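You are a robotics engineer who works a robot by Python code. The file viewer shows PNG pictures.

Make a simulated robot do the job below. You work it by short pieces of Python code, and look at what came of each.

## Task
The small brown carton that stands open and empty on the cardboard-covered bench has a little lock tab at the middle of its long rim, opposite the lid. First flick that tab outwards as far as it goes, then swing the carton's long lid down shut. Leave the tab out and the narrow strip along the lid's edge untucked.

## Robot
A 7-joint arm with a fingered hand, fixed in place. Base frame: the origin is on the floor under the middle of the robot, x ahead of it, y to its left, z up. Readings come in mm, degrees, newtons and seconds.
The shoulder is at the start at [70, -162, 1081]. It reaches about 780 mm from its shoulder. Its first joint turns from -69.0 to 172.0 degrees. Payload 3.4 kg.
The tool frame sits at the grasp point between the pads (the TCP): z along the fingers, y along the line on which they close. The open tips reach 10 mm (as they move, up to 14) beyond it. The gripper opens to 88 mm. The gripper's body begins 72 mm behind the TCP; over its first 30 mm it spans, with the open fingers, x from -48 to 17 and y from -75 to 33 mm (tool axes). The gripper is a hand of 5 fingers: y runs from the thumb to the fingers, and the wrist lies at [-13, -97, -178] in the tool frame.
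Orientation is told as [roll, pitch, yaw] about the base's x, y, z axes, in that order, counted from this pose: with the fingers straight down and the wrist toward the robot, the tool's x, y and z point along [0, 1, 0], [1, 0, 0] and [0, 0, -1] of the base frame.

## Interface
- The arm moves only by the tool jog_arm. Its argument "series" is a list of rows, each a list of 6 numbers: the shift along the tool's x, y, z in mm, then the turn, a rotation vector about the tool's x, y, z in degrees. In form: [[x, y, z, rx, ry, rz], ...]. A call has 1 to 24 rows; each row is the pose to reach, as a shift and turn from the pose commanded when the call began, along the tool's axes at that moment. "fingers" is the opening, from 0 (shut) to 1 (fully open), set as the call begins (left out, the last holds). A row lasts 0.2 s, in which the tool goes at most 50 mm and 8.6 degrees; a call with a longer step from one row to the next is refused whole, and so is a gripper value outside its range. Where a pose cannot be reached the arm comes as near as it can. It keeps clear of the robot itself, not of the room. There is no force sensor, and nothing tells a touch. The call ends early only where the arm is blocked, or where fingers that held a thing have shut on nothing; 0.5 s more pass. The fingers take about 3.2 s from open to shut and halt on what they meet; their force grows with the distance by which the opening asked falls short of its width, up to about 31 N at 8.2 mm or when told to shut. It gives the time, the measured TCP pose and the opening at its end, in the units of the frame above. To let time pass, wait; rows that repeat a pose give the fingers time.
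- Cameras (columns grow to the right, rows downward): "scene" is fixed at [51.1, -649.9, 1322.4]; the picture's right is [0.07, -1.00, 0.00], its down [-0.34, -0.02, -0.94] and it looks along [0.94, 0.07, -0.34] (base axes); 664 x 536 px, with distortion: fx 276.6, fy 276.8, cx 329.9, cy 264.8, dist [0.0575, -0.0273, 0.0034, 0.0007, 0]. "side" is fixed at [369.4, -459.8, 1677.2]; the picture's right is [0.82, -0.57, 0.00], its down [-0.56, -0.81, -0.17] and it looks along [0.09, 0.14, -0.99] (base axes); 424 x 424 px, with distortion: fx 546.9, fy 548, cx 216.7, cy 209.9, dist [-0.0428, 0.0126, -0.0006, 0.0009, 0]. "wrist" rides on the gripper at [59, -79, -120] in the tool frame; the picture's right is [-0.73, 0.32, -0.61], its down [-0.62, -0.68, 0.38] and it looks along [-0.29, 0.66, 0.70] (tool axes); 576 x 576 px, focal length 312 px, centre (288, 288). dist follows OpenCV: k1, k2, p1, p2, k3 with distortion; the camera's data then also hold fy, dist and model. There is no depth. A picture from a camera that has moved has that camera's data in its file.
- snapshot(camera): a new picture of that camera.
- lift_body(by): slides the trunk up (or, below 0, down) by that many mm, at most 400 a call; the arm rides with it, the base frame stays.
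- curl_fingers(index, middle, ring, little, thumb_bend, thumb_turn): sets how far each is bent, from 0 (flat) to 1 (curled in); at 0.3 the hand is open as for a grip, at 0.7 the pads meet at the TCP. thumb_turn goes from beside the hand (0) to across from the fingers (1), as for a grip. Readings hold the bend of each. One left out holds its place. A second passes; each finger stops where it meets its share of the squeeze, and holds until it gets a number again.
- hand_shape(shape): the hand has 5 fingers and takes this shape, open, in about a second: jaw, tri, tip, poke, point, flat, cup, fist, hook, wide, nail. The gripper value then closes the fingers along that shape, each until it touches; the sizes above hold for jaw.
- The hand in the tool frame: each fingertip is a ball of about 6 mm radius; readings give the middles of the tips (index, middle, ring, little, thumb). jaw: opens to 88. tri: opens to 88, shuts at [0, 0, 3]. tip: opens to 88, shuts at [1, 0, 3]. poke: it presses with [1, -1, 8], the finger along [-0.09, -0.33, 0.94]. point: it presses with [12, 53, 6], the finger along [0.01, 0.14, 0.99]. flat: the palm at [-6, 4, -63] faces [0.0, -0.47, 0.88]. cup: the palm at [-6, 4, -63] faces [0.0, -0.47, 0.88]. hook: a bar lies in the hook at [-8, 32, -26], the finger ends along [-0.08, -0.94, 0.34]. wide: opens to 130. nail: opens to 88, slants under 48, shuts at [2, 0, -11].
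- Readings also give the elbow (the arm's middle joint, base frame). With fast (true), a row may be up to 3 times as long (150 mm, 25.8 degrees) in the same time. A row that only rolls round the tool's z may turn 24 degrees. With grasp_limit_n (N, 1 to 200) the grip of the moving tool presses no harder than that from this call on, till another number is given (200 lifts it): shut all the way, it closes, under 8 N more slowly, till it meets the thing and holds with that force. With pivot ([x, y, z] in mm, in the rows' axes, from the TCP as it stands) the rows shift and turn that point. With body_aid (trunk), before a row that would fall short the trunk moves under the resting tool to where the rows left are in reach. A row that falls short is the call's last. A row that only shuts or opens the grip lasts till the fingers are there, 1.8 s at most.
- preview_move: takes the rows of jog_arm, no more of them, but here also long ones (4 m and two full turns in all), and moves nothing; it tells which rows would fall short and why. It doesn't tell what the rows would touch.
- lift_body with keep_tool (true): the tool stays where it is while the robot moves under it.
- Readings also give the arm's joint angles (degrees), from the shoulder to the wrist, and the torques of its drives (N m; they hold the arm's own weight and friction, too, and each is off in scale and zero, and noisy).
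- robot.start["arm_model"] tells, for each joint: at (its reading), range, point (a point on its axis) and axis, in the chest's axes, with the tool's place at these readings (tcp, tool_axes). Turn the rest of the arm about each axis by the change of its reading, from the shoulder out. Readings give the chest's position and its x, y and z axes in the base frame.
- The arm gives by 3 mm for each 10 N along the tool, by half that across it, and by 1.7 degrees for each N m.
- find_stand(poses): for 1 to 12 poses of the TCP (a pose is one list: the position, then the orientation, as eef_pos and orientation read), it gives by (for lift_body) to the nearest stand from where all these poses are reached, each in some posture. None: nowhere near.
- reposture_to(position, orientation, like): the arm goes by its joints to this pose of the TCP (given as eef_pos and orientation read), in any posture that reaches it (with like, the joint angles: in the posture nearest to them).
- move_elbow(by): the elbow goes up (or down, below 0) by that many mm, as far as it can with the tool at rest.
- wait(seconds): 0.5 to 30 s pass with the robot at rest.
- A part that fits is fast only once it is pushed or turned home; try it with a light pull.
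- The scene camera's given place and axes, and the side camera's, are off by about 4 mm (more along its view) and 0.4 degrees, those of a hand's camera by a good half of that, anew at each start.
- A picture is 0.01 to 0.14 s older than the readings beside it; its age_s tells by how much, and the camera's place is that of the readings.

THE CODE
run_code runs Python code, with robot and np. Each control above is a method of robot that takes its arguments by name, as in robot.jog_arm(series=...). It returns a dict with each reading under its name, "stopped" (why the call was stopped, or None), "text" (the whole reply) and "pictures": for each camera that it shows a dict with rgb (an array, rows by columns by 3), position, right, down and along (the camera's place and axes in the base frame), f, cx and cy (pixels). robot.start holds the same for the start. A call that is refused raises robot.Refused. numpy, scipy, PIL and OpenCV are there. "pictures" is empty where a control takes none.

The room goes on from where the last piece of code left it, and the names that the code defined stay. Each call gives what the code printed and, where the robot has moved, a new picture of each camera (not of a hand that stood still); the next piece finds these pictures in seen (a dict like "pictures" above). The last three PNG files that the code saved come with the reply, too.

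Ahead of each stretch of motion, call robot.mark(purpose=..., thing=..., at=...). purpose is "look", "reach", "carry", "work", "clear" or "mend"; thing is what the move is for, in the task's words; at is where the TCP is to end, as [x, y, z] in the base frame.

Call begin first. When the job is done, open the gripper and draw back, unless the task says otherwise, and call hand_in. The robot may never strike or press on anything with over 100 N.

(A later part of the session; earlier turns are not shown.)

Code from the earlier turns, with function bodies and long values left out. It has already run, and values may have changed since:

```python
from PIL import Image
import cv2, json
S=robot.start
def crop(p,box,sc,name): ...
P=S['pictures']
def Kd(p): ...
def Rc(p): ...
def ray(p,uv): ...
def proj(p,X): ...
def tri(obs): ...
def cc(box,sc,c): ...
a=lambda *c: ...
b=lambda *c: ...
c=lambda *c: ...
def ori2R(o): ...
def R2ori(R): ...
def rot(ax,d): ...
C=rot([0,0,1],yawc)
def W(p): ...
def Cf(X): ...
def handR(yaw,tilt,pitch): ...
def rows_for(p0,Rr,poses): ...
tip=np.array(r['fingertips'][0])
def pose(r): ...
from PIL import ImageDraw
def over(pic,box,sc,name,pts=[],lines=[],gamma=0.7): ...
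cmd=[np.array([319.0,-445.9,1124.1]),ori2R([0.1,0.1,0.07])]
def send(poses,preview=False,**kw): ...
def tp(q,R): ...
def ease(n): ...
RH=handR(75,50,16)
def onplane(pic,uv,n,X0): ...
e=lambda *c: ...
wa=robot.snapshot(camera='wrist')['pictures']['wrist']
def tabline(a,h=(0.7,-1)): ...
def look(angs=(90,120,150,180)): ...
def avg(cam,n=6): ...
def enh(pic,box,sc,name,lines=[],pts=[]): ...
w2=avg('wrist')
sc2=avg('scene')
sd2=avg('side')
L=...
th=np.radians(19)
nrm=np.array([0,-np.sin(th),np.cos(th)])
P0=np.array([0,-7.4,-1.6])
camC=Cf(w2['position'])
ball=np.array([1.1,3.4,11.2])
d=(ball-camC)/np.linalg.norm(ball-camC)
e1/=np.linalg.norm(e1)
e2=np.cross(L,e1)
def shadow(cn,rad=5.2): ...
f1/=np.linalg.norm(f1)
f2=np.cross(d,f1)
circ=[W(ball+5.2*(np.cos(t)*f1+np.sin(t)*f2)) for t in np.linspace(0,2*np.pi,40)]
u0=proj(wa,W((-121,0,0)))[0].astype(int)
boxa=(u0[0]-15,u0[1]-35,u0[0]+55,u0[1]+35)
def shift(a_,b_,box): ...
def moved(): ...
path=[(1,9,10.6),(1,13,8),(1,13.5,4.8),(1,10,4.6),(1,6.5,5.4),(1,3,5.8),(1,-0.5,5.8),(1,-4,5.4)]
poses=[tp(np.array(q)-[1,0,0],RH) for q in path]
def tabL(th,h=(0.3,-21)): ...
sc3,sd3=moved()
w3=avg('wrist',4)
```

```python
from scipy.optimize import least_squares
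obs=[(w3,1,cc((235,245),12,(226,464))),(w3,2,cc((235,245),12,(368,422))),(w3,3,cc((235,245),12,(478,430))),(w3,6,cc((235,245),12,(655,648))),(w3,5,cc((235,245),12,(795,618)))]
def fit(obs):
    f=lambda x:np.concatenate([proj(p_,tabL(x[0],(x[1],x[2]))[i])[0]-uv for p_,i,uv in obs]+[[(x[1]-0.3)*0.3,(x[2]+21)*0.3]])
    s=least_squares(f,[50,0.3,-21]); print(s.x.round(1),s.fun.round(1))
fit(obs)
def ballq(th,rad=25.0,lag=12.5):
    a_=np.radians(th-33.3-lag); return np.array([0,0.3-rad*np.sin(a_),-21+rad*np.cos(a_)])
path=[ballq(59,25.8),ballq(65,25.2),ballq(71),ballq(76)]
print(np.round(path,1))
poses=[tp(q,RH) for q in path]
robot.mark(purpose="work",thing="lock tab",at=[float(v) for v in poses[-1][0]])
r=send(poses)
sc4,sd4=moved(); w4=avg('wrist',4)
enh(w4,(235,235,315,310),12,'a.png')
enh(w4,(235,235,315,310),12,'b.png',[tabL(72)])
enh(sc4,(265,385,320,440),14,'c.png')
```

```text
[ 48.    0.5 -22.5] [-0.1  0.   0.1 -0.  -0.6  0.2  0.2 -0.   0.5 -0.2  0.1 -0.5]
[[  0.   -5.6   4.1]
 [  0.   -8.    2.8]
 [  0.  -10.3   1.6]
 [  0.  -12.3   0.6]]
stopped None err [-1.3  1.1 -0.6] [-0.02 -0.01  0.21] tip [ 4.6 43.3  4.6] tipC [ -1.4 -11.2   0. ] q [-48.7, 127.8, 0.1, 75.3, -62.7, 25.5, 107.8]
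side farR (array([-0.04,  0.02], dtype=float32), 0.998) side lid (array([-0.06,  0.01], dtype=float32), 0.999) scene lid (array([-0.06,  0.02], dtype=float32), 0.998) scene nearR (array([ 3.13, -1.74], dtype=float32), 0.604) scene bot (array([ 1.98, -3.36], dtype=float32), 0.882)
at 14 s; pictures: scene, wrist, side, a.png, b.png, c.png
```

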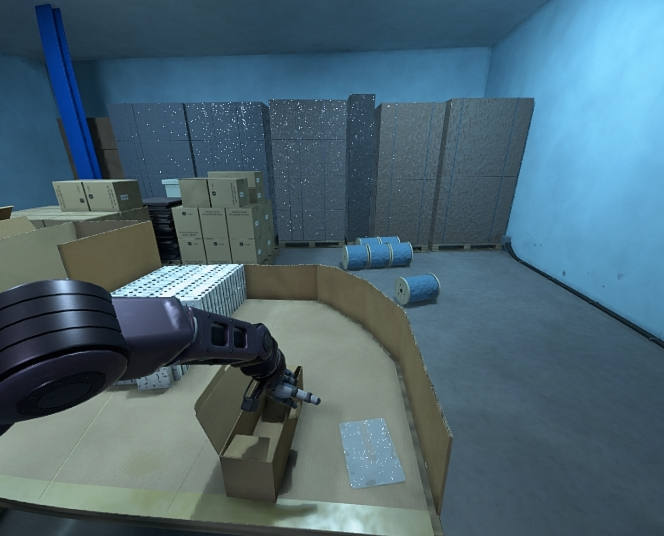

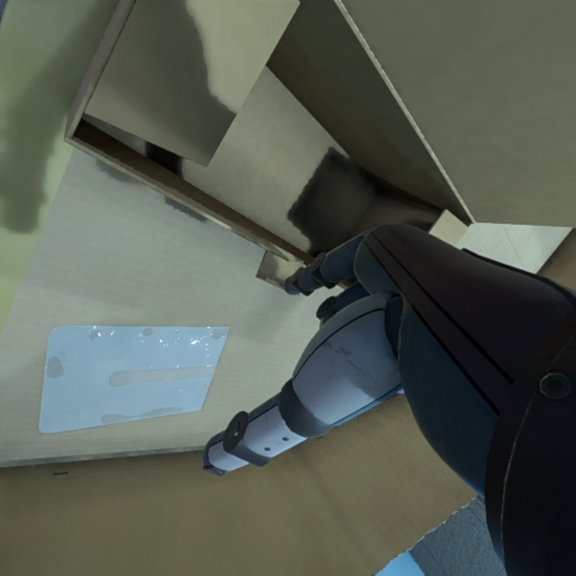

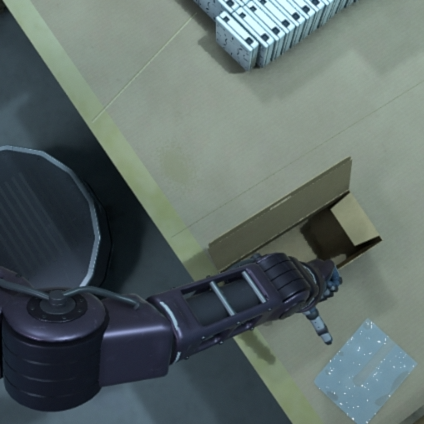

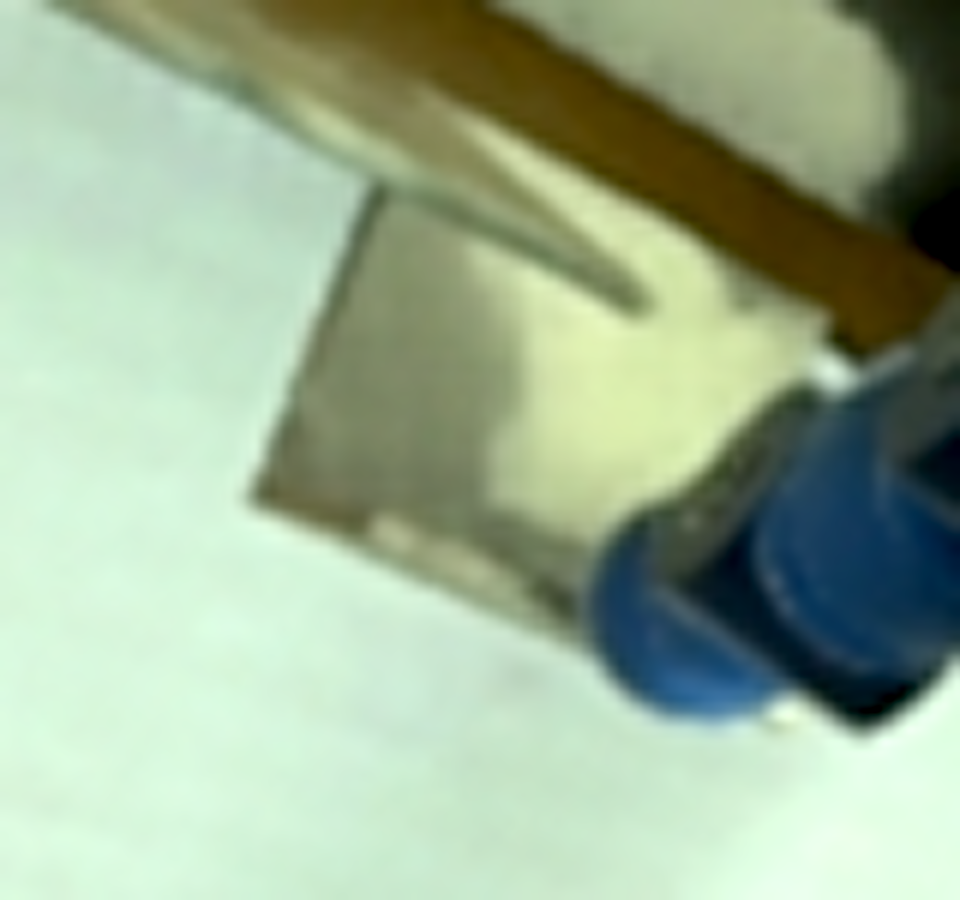

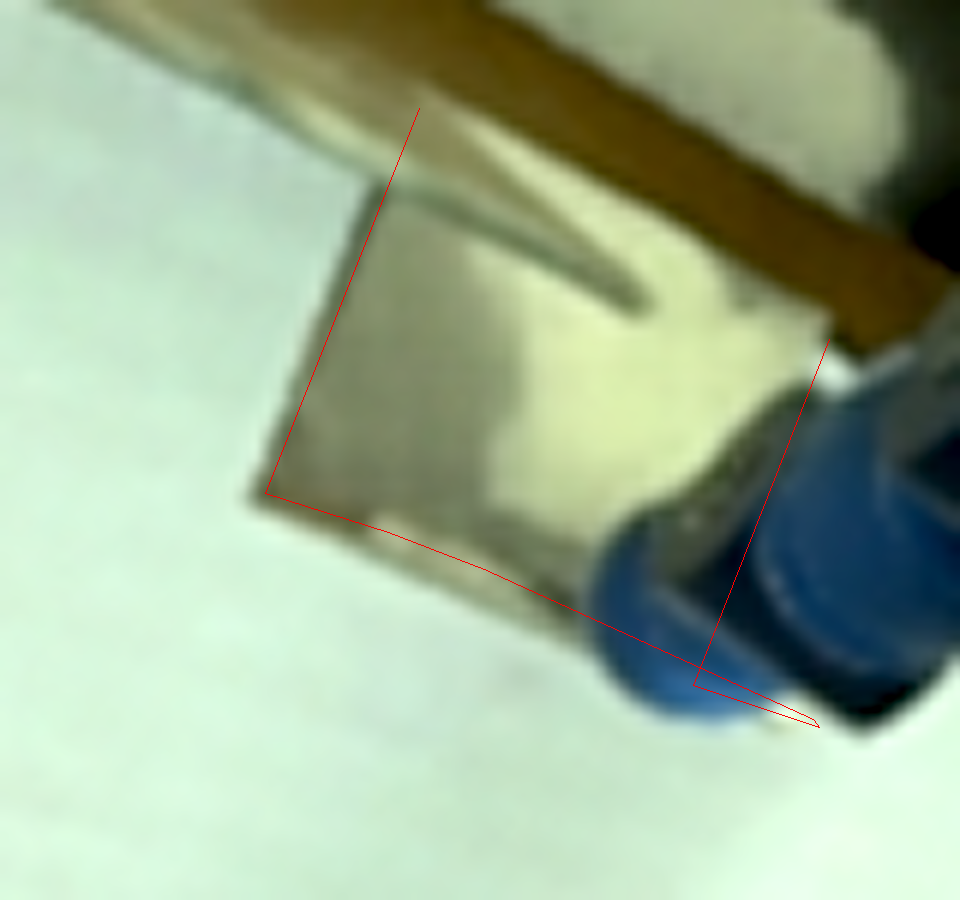

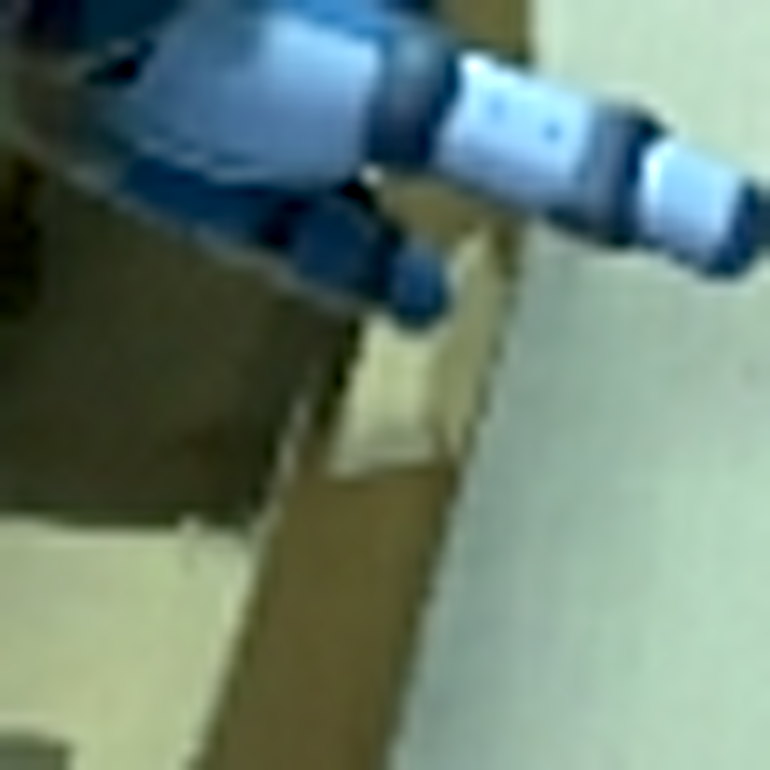

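```python
def ballq(th,rad=25.3,lag=12.5):
    a_=np.radians(th-33.3-lag); return np.array([0,0.3-rad*np.sin(a_),-21.8+rad*np.cos(a_)])
def stage(ths,show):
    poses=[tp(ballq(t),RH) for t in ths]
    robot.mark(purpose="work",thing="lock tab",at=[float(v) for v in poses[-1][0]])
    r=send(poses)
    sc,sd=moved(); w=avg('wrist',4)
    enh(w,(245,230,325,310),11,'a.png')
    enh(w,(245,230,325,310),11,'b.png',[tabL(show)])
    enh(sc,(270,385,325,440),14,'c.png')
    return r,w,sc,sd
r,w5,sc5,sd5=stage([82,88,94,99],96)
```

```text
stopped None err [-0.5  0.5  0.5] [-0.12 -0.12  0.24] tip [ 4.6 43.3  4.6] tipC [ -0.6 -19.4  -6.2] q [-51.1, 126.5, 2.3, 72.7, -61.8, 25.9, 105.3]
side farR (array([-0.06,  0.03], dtype=float32), 0.998) side lid (array([-0.02,  0.02], dtype=float32), 0.999) scene lid (array([-0.09,  0.03], dtype=float32), 0.998) scene nearR (array([ 2.41, -1.26], dtype=float32), 0.633) scene bot (array([ 4.94, -5.59], dtype=float32), 0.907)
at 15 s; pictures: scene, wrist, side, a.png, b.png, c.png
```

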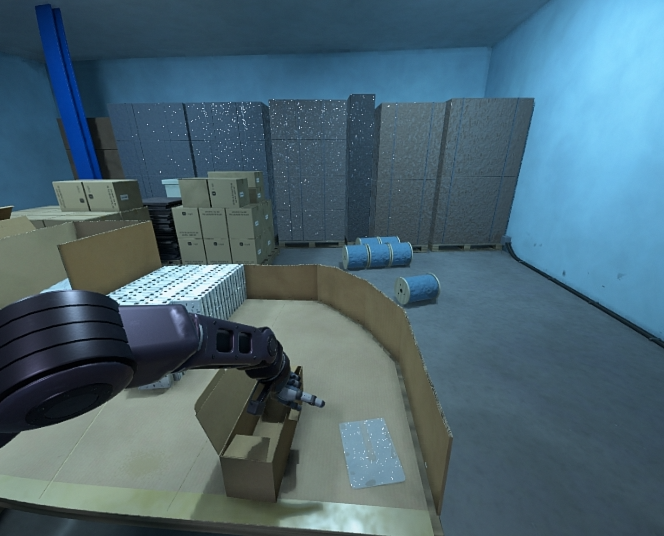

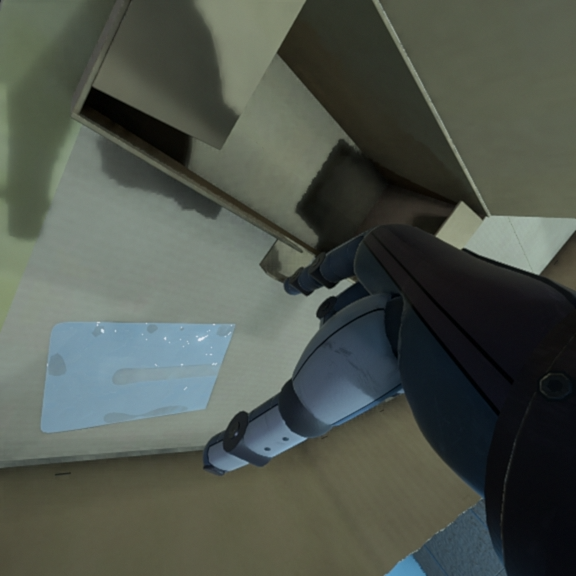

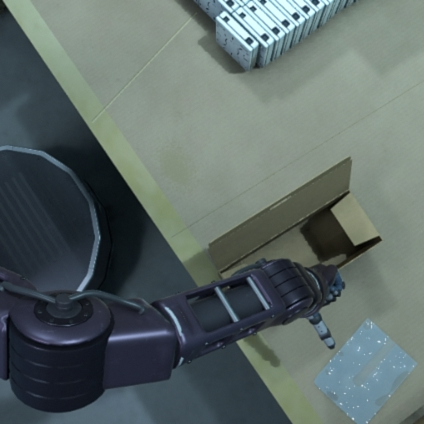

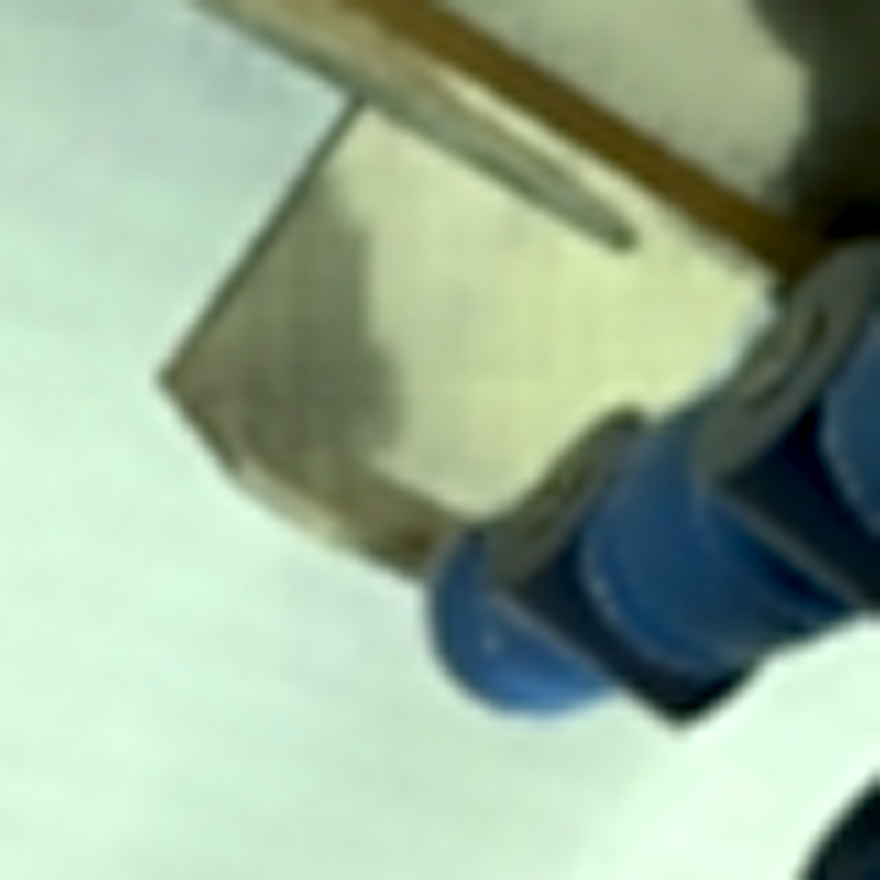

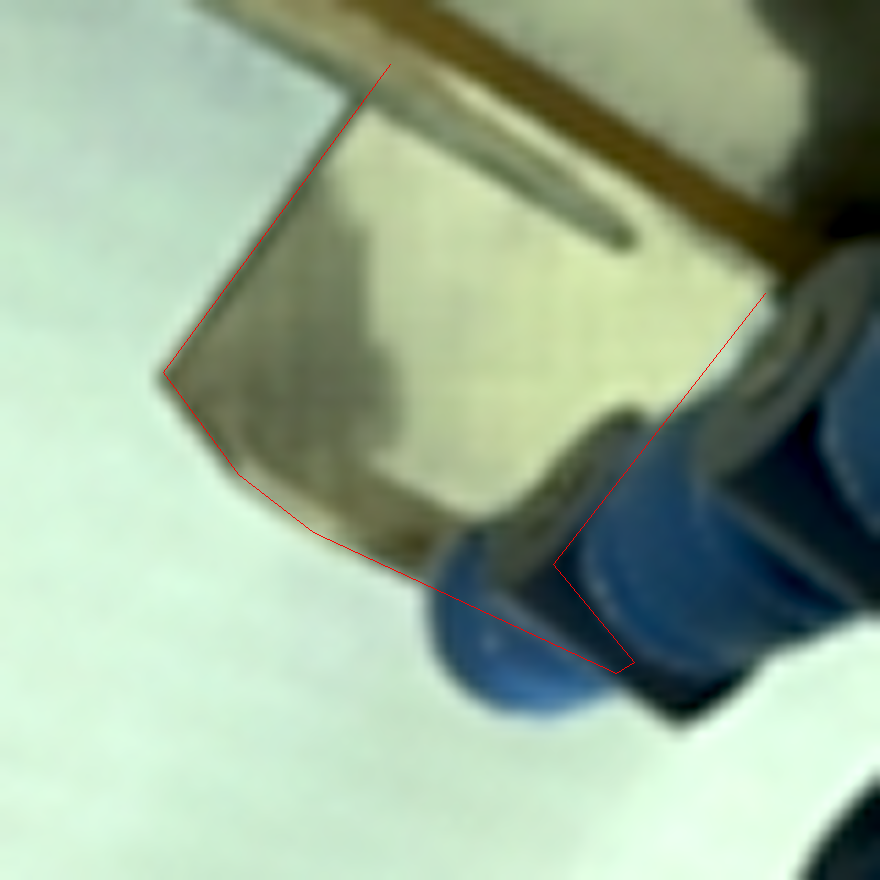

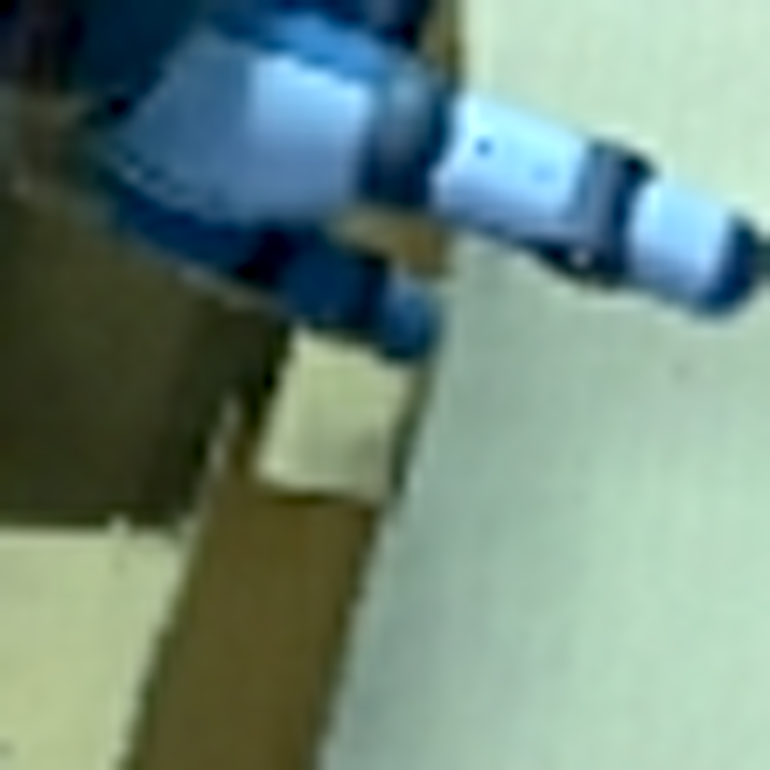

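```python
r,w6,sc6,sd6=stage([105,111,116],113)
```

```text
stopped None err [ 0.6 -0.2  0.8] [-0.02 -0.01  0.21] tip [ 4.5 50.7  1.9] tipC [  3.4 -17.  -15.5] q [-52.6, 125.8, 3.3, 71.6, -61.4, 25.6, 104.1]
side farR (array([0.54, 0.74], dtype=float32), 0.998) side lid (array([1.1 , 1.46], dtype=float32), 0.996) scene lid (array([ 0.66, -0.02], dtype=float32), 0.998) scene nearR (array([ 3.5 , -2.01], dtype=float32), 0.586) scene bot (array([ 7.26, -7.  ], dtype=float32), 0.851)
at 16 s; pictures: scene, wrist, side, a.png, b.png, c.png
```

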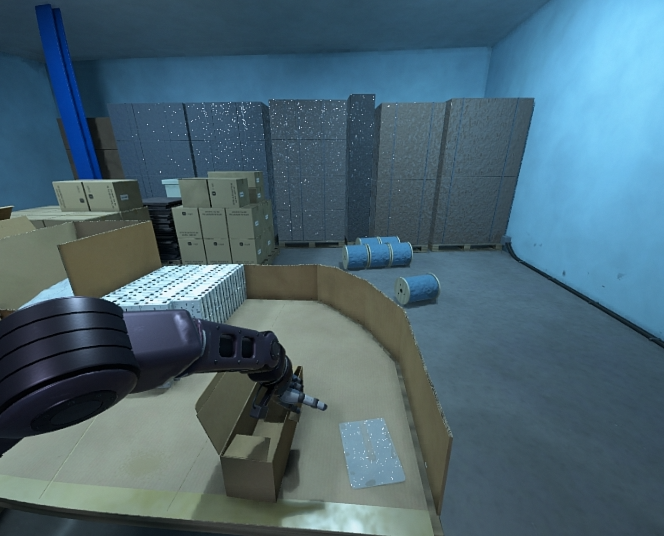

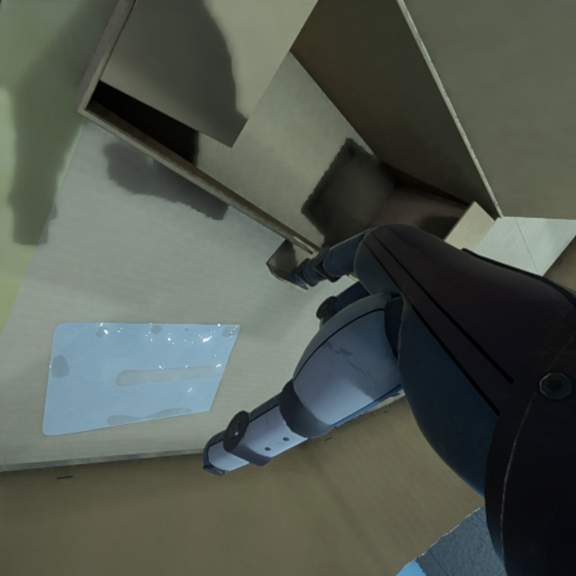

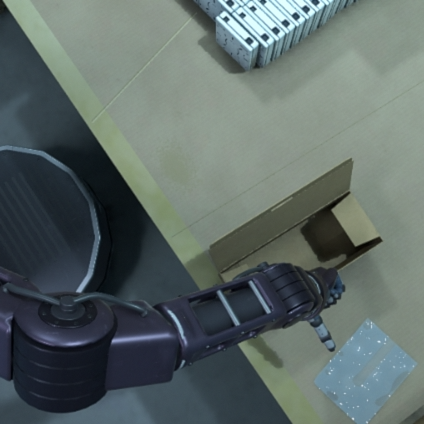

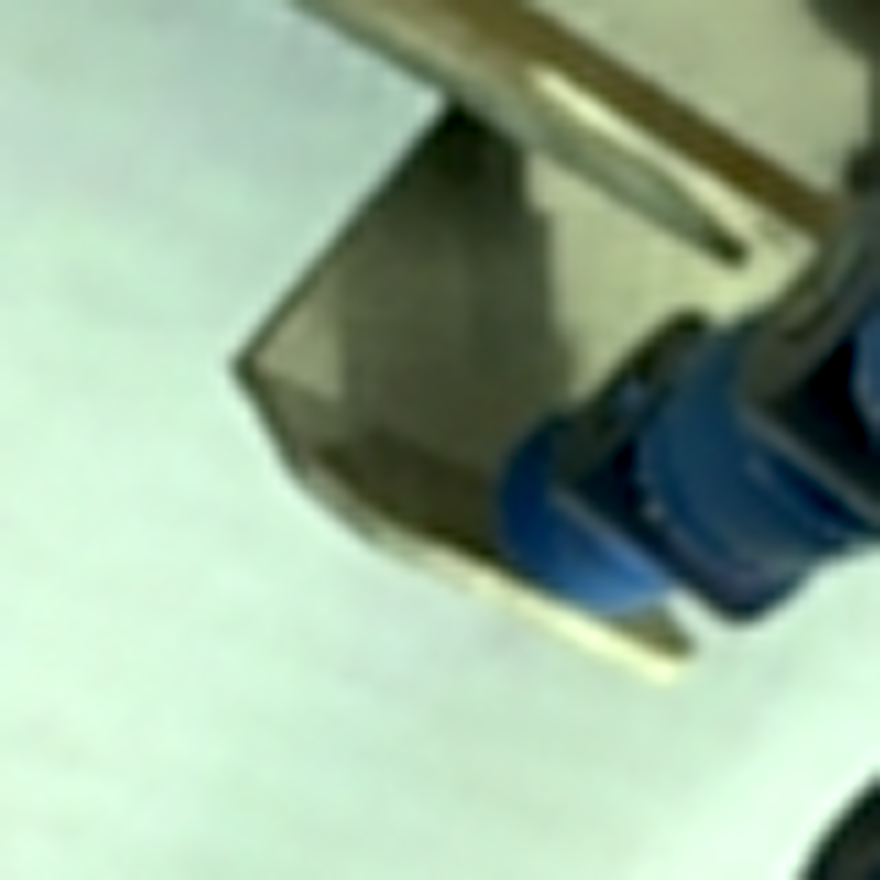

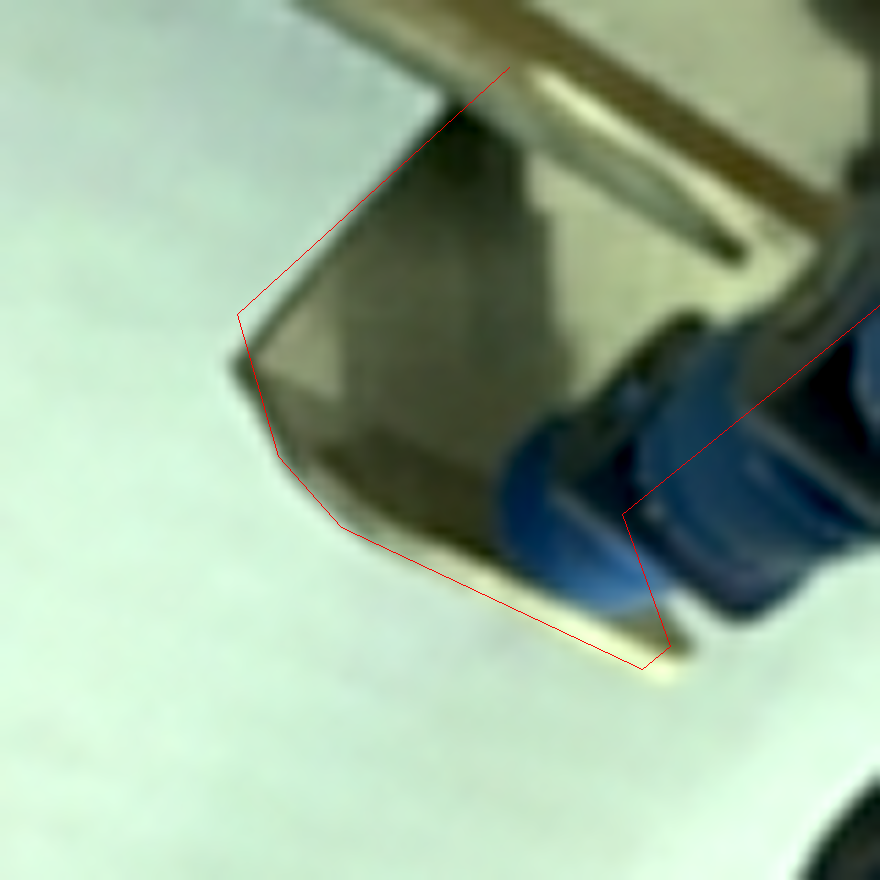

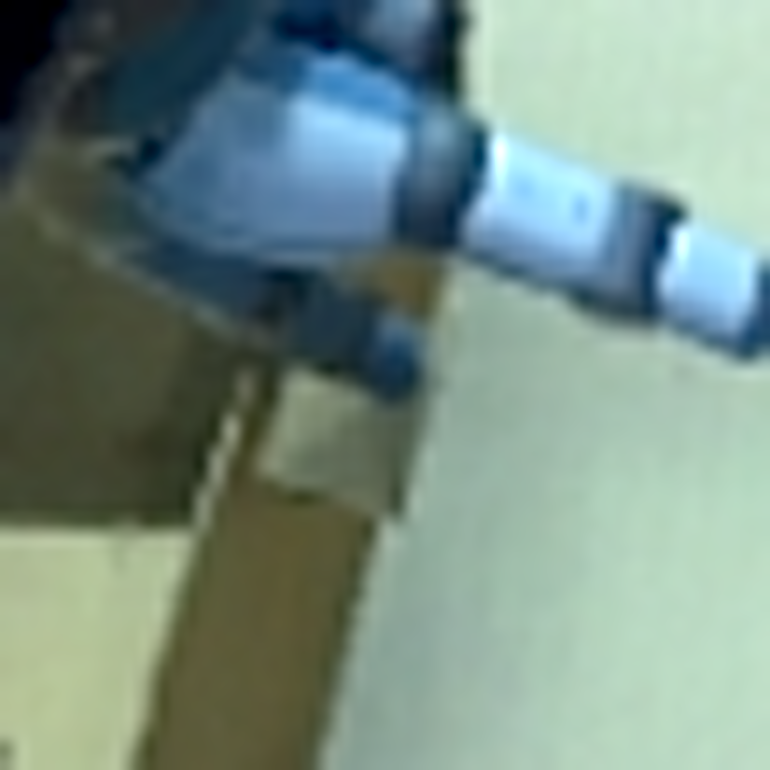

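```python
print(r['text'])
fit([(w6,1,cc((245,230),11,(232,363))),(w6,2,cc((245,230),11,(297,487))),(w6,3,cc((245,230),11,(365,545))),(w6,4,cc((245,230),11,(665,685)))])
# knuckles in the tool frame
p_,R_=pose(S)
for nm,q in [('PIP',(360,483)),('DIP',(322,675))]:
    k=R_.T@(onplane(P['wrist'],cc((255,205),5,q),R_[:,0],p_+R_[:,0]*(-2))-p_); k[0]=-8.5
    print(nm,k.round(1),(C.T@RH@(k-tip)).round(1))
Hh=np.array([95.5,0.5])
def lidpt(a_,r_,off=0,u=0):
    t=np.radians(a_); return np.array([u,*(Hh+r_*np.array([-np.cos(t),np.sin(t)])+off*np.array([np.sin(t),np.cos(t)]))])
def lidL(a_,bend=15,sl=16,Ln=98):
    b_=np.radians(bend)
    return [[W(lidpt(a_,r_,0,u)) for u,r_ in [(-120,0),(-120,Ln),(120,Ln),(120,0),(-120,0)]],[W(lidpt(a_,Ln+sl*np.cos(b_),-sl*np.sin(b_),u)) for u in (-108,108)]]
enh(P['scene'],(185,320,285,465),7,'a.png',lidL(108.5))
enh(P['wrist'],(140,190,270,350),6,'b.png',lidL(108.5))
enh(P['side'],(200,148,365,280),6,'c.png',lidL(108.5))
```

```text
t: 16.2
eef_pos: [498.1, -572.2, 845.9]
orientation: [-36.5, 39.8, 51.0]
grip_width: 86.4
shape: fingers
bend: [0.29, 1.0, 1.0, 1.0, 0.34, 0.96]
fingertips: [[4.5, 50.7, 1.9], [-7.6, -5.8, -47.8], [-21.4, -7.5, -53.6], [-31.4, -7.3, -55.6], [4.4, -50.9, 1.3]]
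joint angles: [-52.6, 125.8, 3.3, 71.6, -61.4, 25.6, 104.1]
joint torques: [8.14, 4.75, 1.56, -1.88, -0.03, -0.33, 0.02]
elbow: [229.4, -409.5, 1170.5]
joints allow a turn about the tool's z of: [20.0, -30.0]
trunk travel left (down, up): [-567.0, 373.0]
chest position: [0.6, -3.7, 1082.0]
chest axes: [[1.0, 0.0, -0.0007], [0.0, 1.0, 0.0025], [0.0007, -0.0025, 1.0]]
[103.3  -0.7 -22.5] [-0.  -0.2 -0.2 -0.4  0.1  0.2  0.2  0.4 -0.3 -0.5]
PIP [ -8.5  20.2 -24.3] [-4.1  5.6 38.6]
DIP [ -8.5  -4.7 -28.3] [-16.1  -6.8  57. ]
at 16 s; pictures: a.png, b.png, c.png
```

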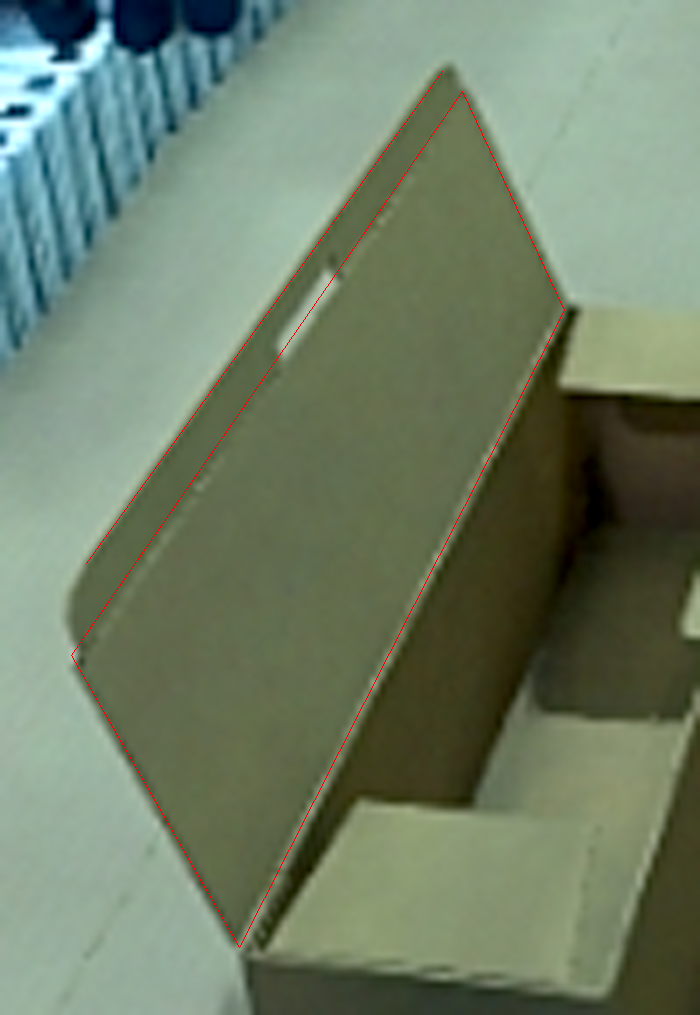

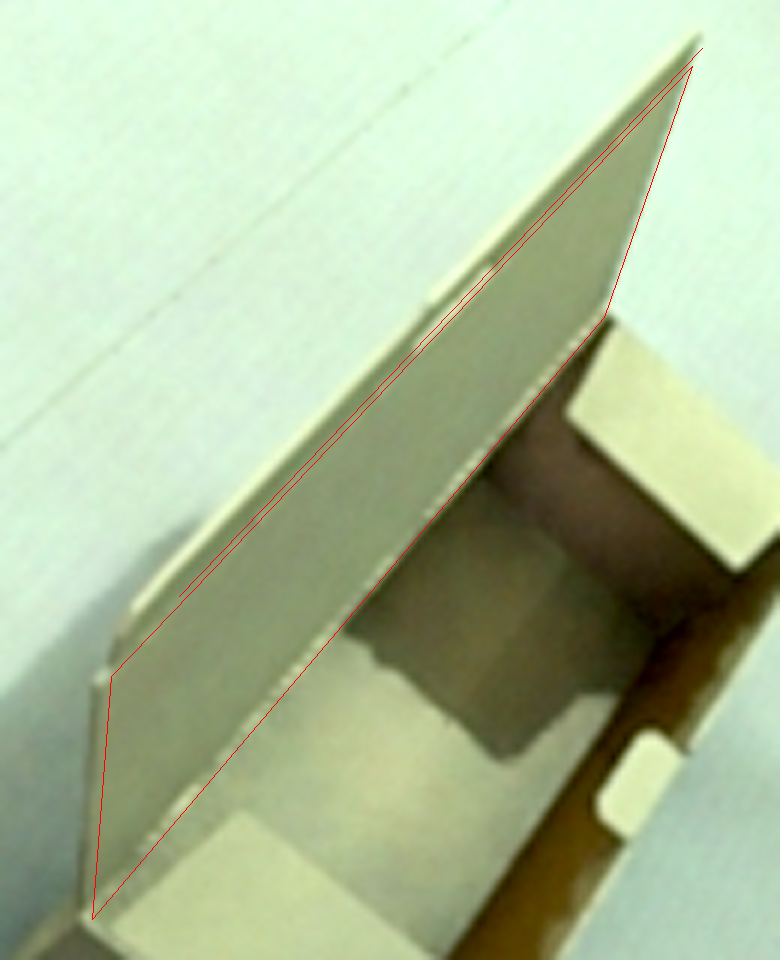

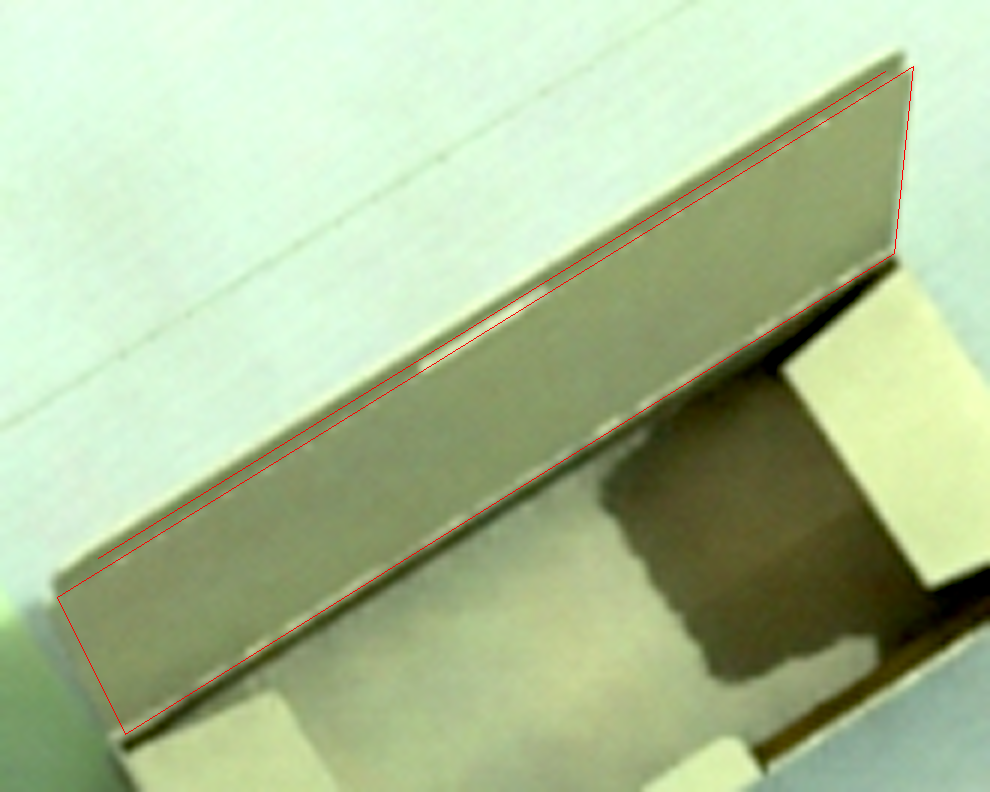

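```python
from scipy.interpolate import CubicSpline
def spline(ptsl,ss):
    ptsl=np.array(ptsl,float); t=np.r_[0,np.cumsum(np.linalg.norm(np.diff(ptsl,axis=0),axis=1))]
    return CubicSpline(t,ptsl,bc_type='natural')(np.array(ss)*t[-1])
first=[(0,-18.5,-13.3),(0,-14.5,-10.5),(0,-12,-1)]
way=[(0,-12,-1),(0,-1,36),(0,25,81),(0,65,117),(0,110,134),(0,141,128),(0,154,109),(0,149,89),(0,136.5,80.5)]
n=14; s=np.arange(1,n+1)/n
ss=0.55*(s**3-2*s**2+s)+(-2*s**3+3*s**2)+0.1*(s**3-s**2)
path=first+list(spline(way,ss)); print(np.round(path)[:,1:].tolist())
poses=[tp(q,RH) for q in path]
pv=send(poses,True)['text']; print(pv)
if pv.startswith('every row'):
    robot.mark(purpose="reach",thing="long lid",at=[float(v) for v in poses[-1][0]])
    r=send(poses)
    sc7,sd7=moved(); w7=avg('wrist',3)
    enh(sc7,(180,315,330,515),5,'a.png')
    enh(sc7,(270,385,325,440),14,'b.png',[tabL(103,(0.3,-22))])
    enh(sd7,(290,255,350,315),14,'c.png',[tabL(103,(0.3,-22))])
```

```text
[[-18.0, -13.0], [-14.0, -10.0], [-12.0, -1.0], [-9.0, 12.0], [-3.0, 29.0], [5.0, 49.0], [17.0, 70.0], [33.0, 91.0], [53.0, 109.0], [76.0, 124.0], [101.0, 133.0], [127.0, 133.0], [147.0, 123.0], [154.0, 105.0], [150.0, 90.0], [141.0, 83.0], [136.0, 80.0]]
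every row is in reach
fingertips at the last pose, as now bent (base frame): [[527.0, -379.0, 901.0], [503.0, -379.0, 976.0], [513.0, -379.0, 987.0], [521.0, -379.0, 993.0], [478.0, -442.0, 969.0]]
stopped None err [-0.9 -0.7 -0.9] [-0.22  0.06  0.18] tip [ 4.5 46.5  2.5] tipC [  0.2 139.3  78.8] q [-35.6, 132.3, 13.6, 99.9, -89.4, 45.4, 145.2]
side farR (array([0.85, 1.71], dtype=float32), 0.997) side lid (array([1.11, 1.83], dtype=float32), 0.945) scene lid (array([0.8 , 0.16], dtype=float32), 0.992) scene nearR (array([0.62, 0.87], dtype=float32), 0.897) scene bot (array([0.95, 0.12], dtype=float32), 0.988)
at 20 s; pictures: scene, wrist, side, a.png, b.png, c.png
```

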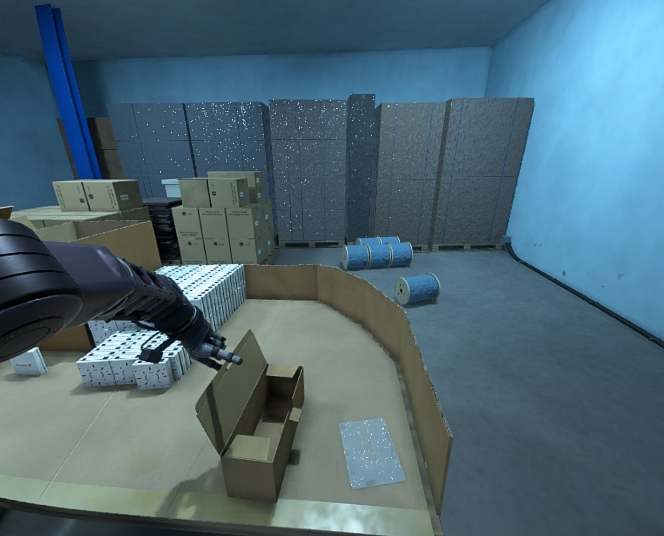

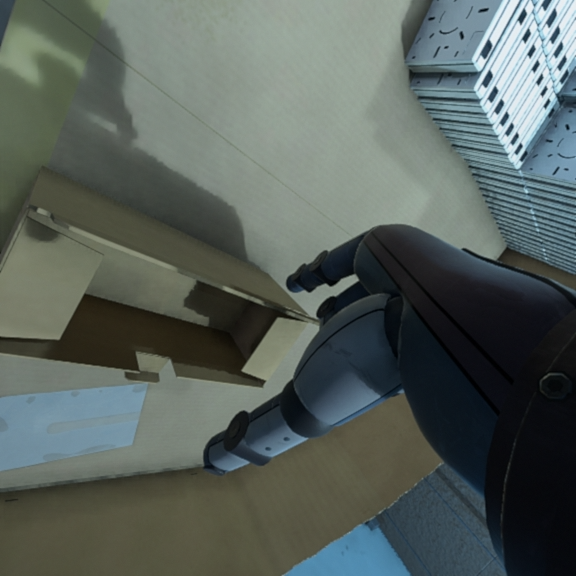

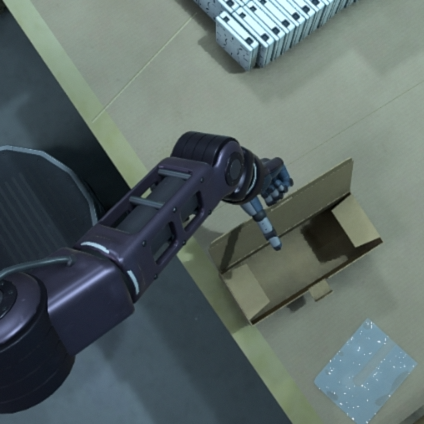

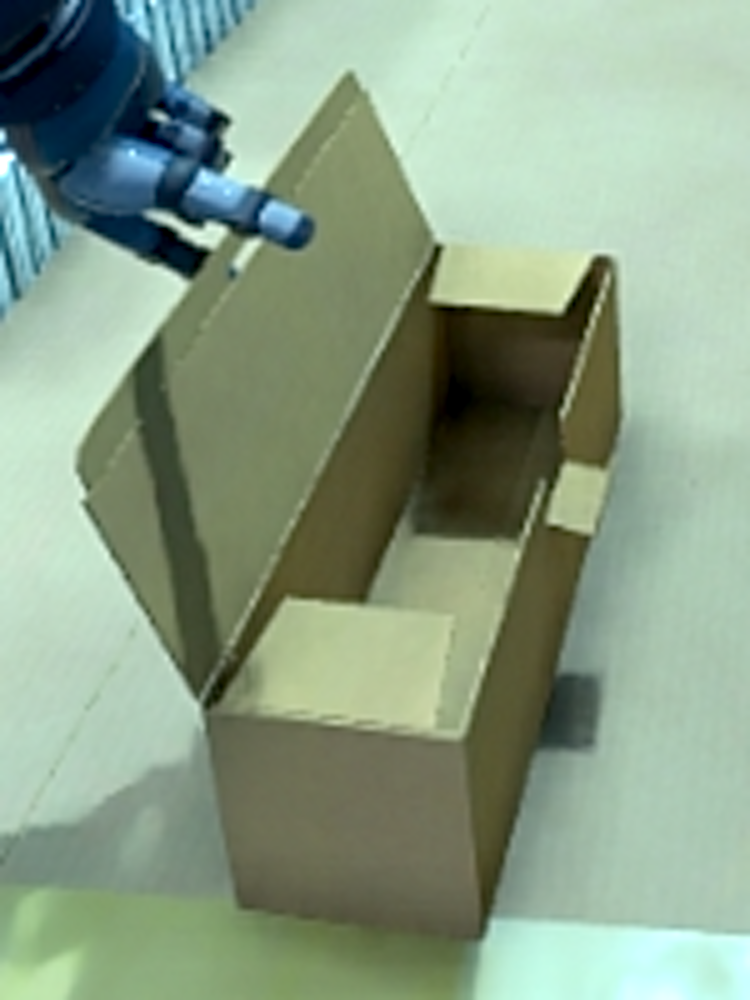

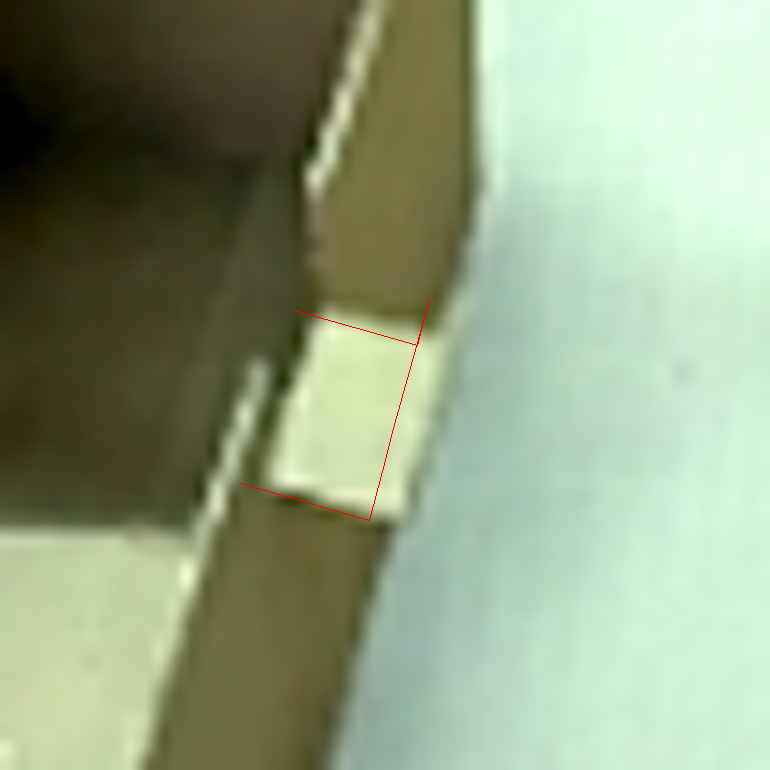

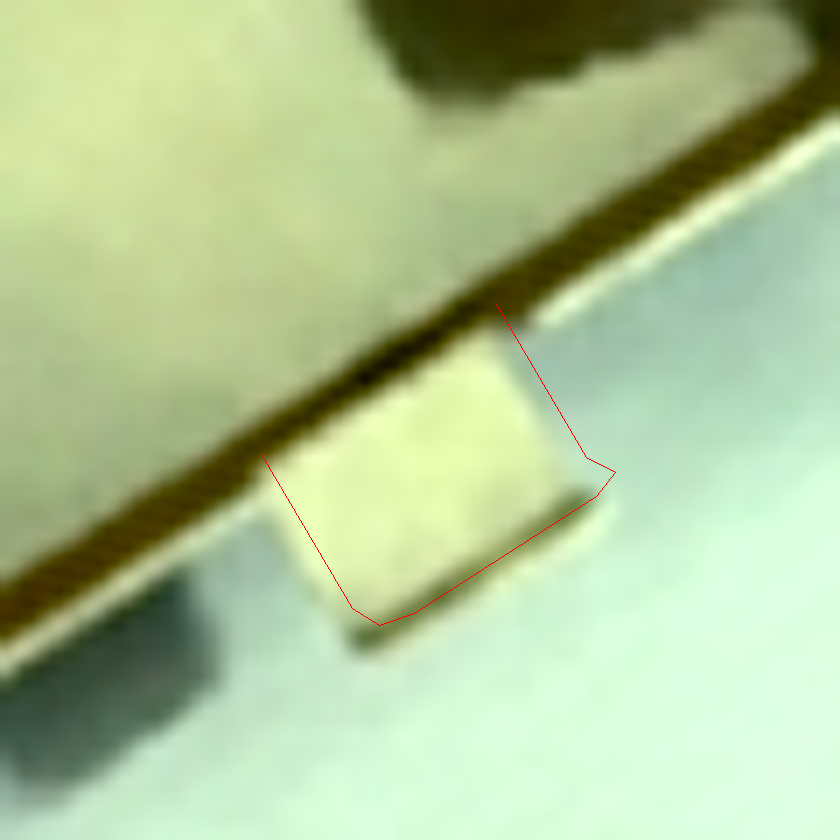

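```python
enh(w7,(115,335,195,405),12,'a.png')
enh(w7,(115,335,195,405),12,'b.png',[tabL(101,(-2.7,-22))])
for th in (90,95,100,105):
    q=(proj(sc7,tabL(th,(-2.7,-22)))+0.5-[270,385])*14; q2=(proj(sd7,tabL(th,(-2.7,-22)))+0.5-[290,255])*14
    print(th,(q[1]-q[0]).round(0),(q2[1]-q2[0]).round(0),(q2[3]-q2[0]).round(0))
```

```text
90 [132.  14.] [101. 157.] [150. 139.]
95 [132.  23.] [ 97. 157.] [152. 148.]
100 [131.  32.] [ 93. 155.] [153. 155.]
105 [128.  41.] [ 89. 152.] [154. 161.]
at 20 s; pictures: a.png, b.png
```

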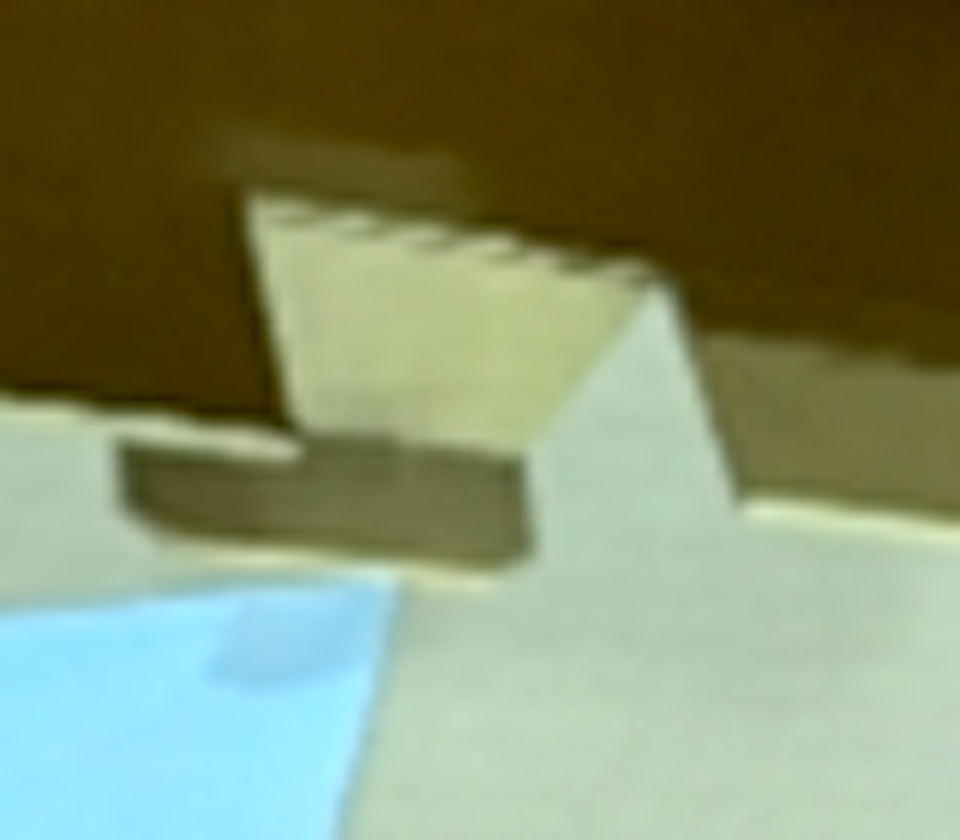

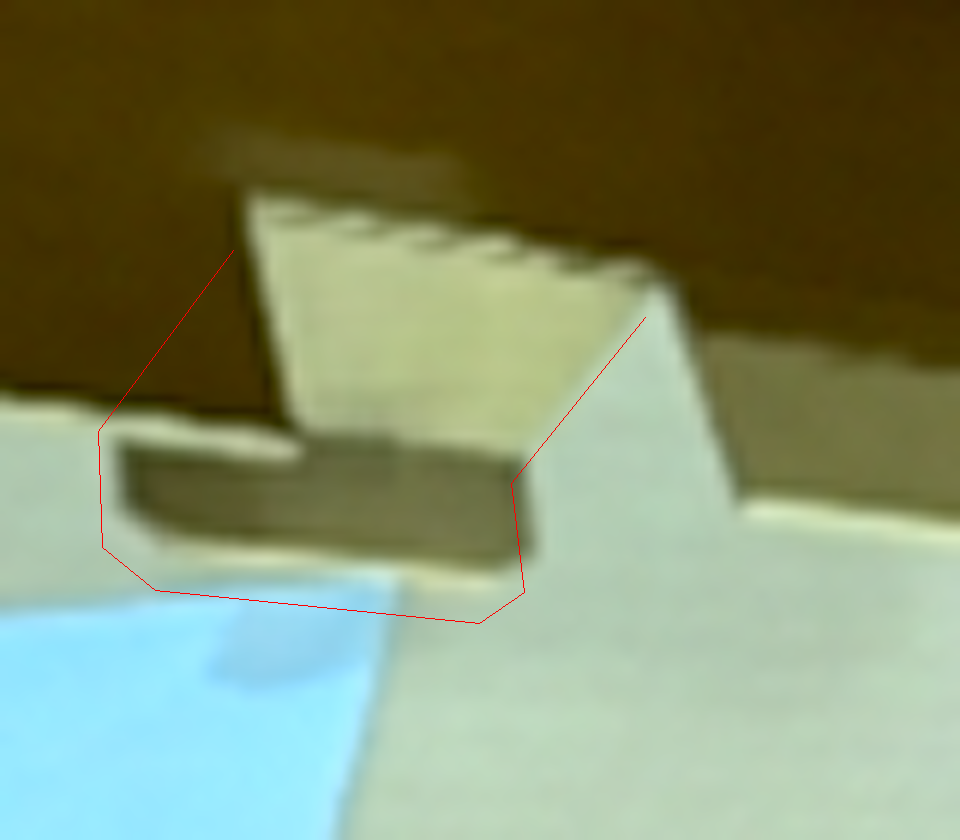

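```python
O=W((0,-2.6,0)); tip=np.array(r['fingertips'][0]); print(Cf(cmd[0]+cmd[1]@tip))
def lq(a_): return lidpt(a_,78.5+9.5*min(a_,108.5)/108.5,6.5)
end=tp(lq(0.5),RH)
robot.mark(purpose="work",thing="long lid",at=[float(v) for v in end[0]])
pa=[tp(lq(a_),RH) for a_ in (114,110,106,101,95,89)]
pb=[tp(lq(a_),RH) for a_ in (83,75,66,57,48,39,31,23,16,10,5.5,2.5,0.5)]
pv=send(pa+pb,True)['text']; print(pv)
if pv.startswith('every row'):
    r=send(pa)
    sd8=robot.snapshot(camera='side')['pictures']['side']; sh=shift(sd7,sd8,(368,226,392,252)); print(sh)
    if sh and np.linalg.norm(sh[0])<1.5 and sh[1]>0.95:
        r=send(pb)
    sc8=avg('scene',4); w8=avg('wrist',3); sd8=avg('side',3)
    enh(sc8,(200,335,335,510),6,'a.png')
    enh(w8,(20,0,340,320),3,'b.png')
    enh(sd8,(205,180,400,345),5,'c.png')
```

```text
[  1.16411086 142.67888925  79.79544509]
every row is in reach
fingertips at the last pose, as now bent (base frame): [[517.0, -511.0, 834.0], [496.0, -505.0, 904.0], [505.0, -505.0, 915.0], [513.0, -505.0, 921.0], [470.0, -567.0, 897.0]]
stopped None err [-0.9  2.   0. ] [-0.07 -0.07  0.18] tip [ 4.5 46.5  2.5] tipC [ -1.  102.4  86.9] q [-33.5, 127.7, 12.0, 95.1, -86.6, 46.2, 135.4]
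None
at 22 s; pictures: scene, wrist, side, a.png, b.png, c.png
```

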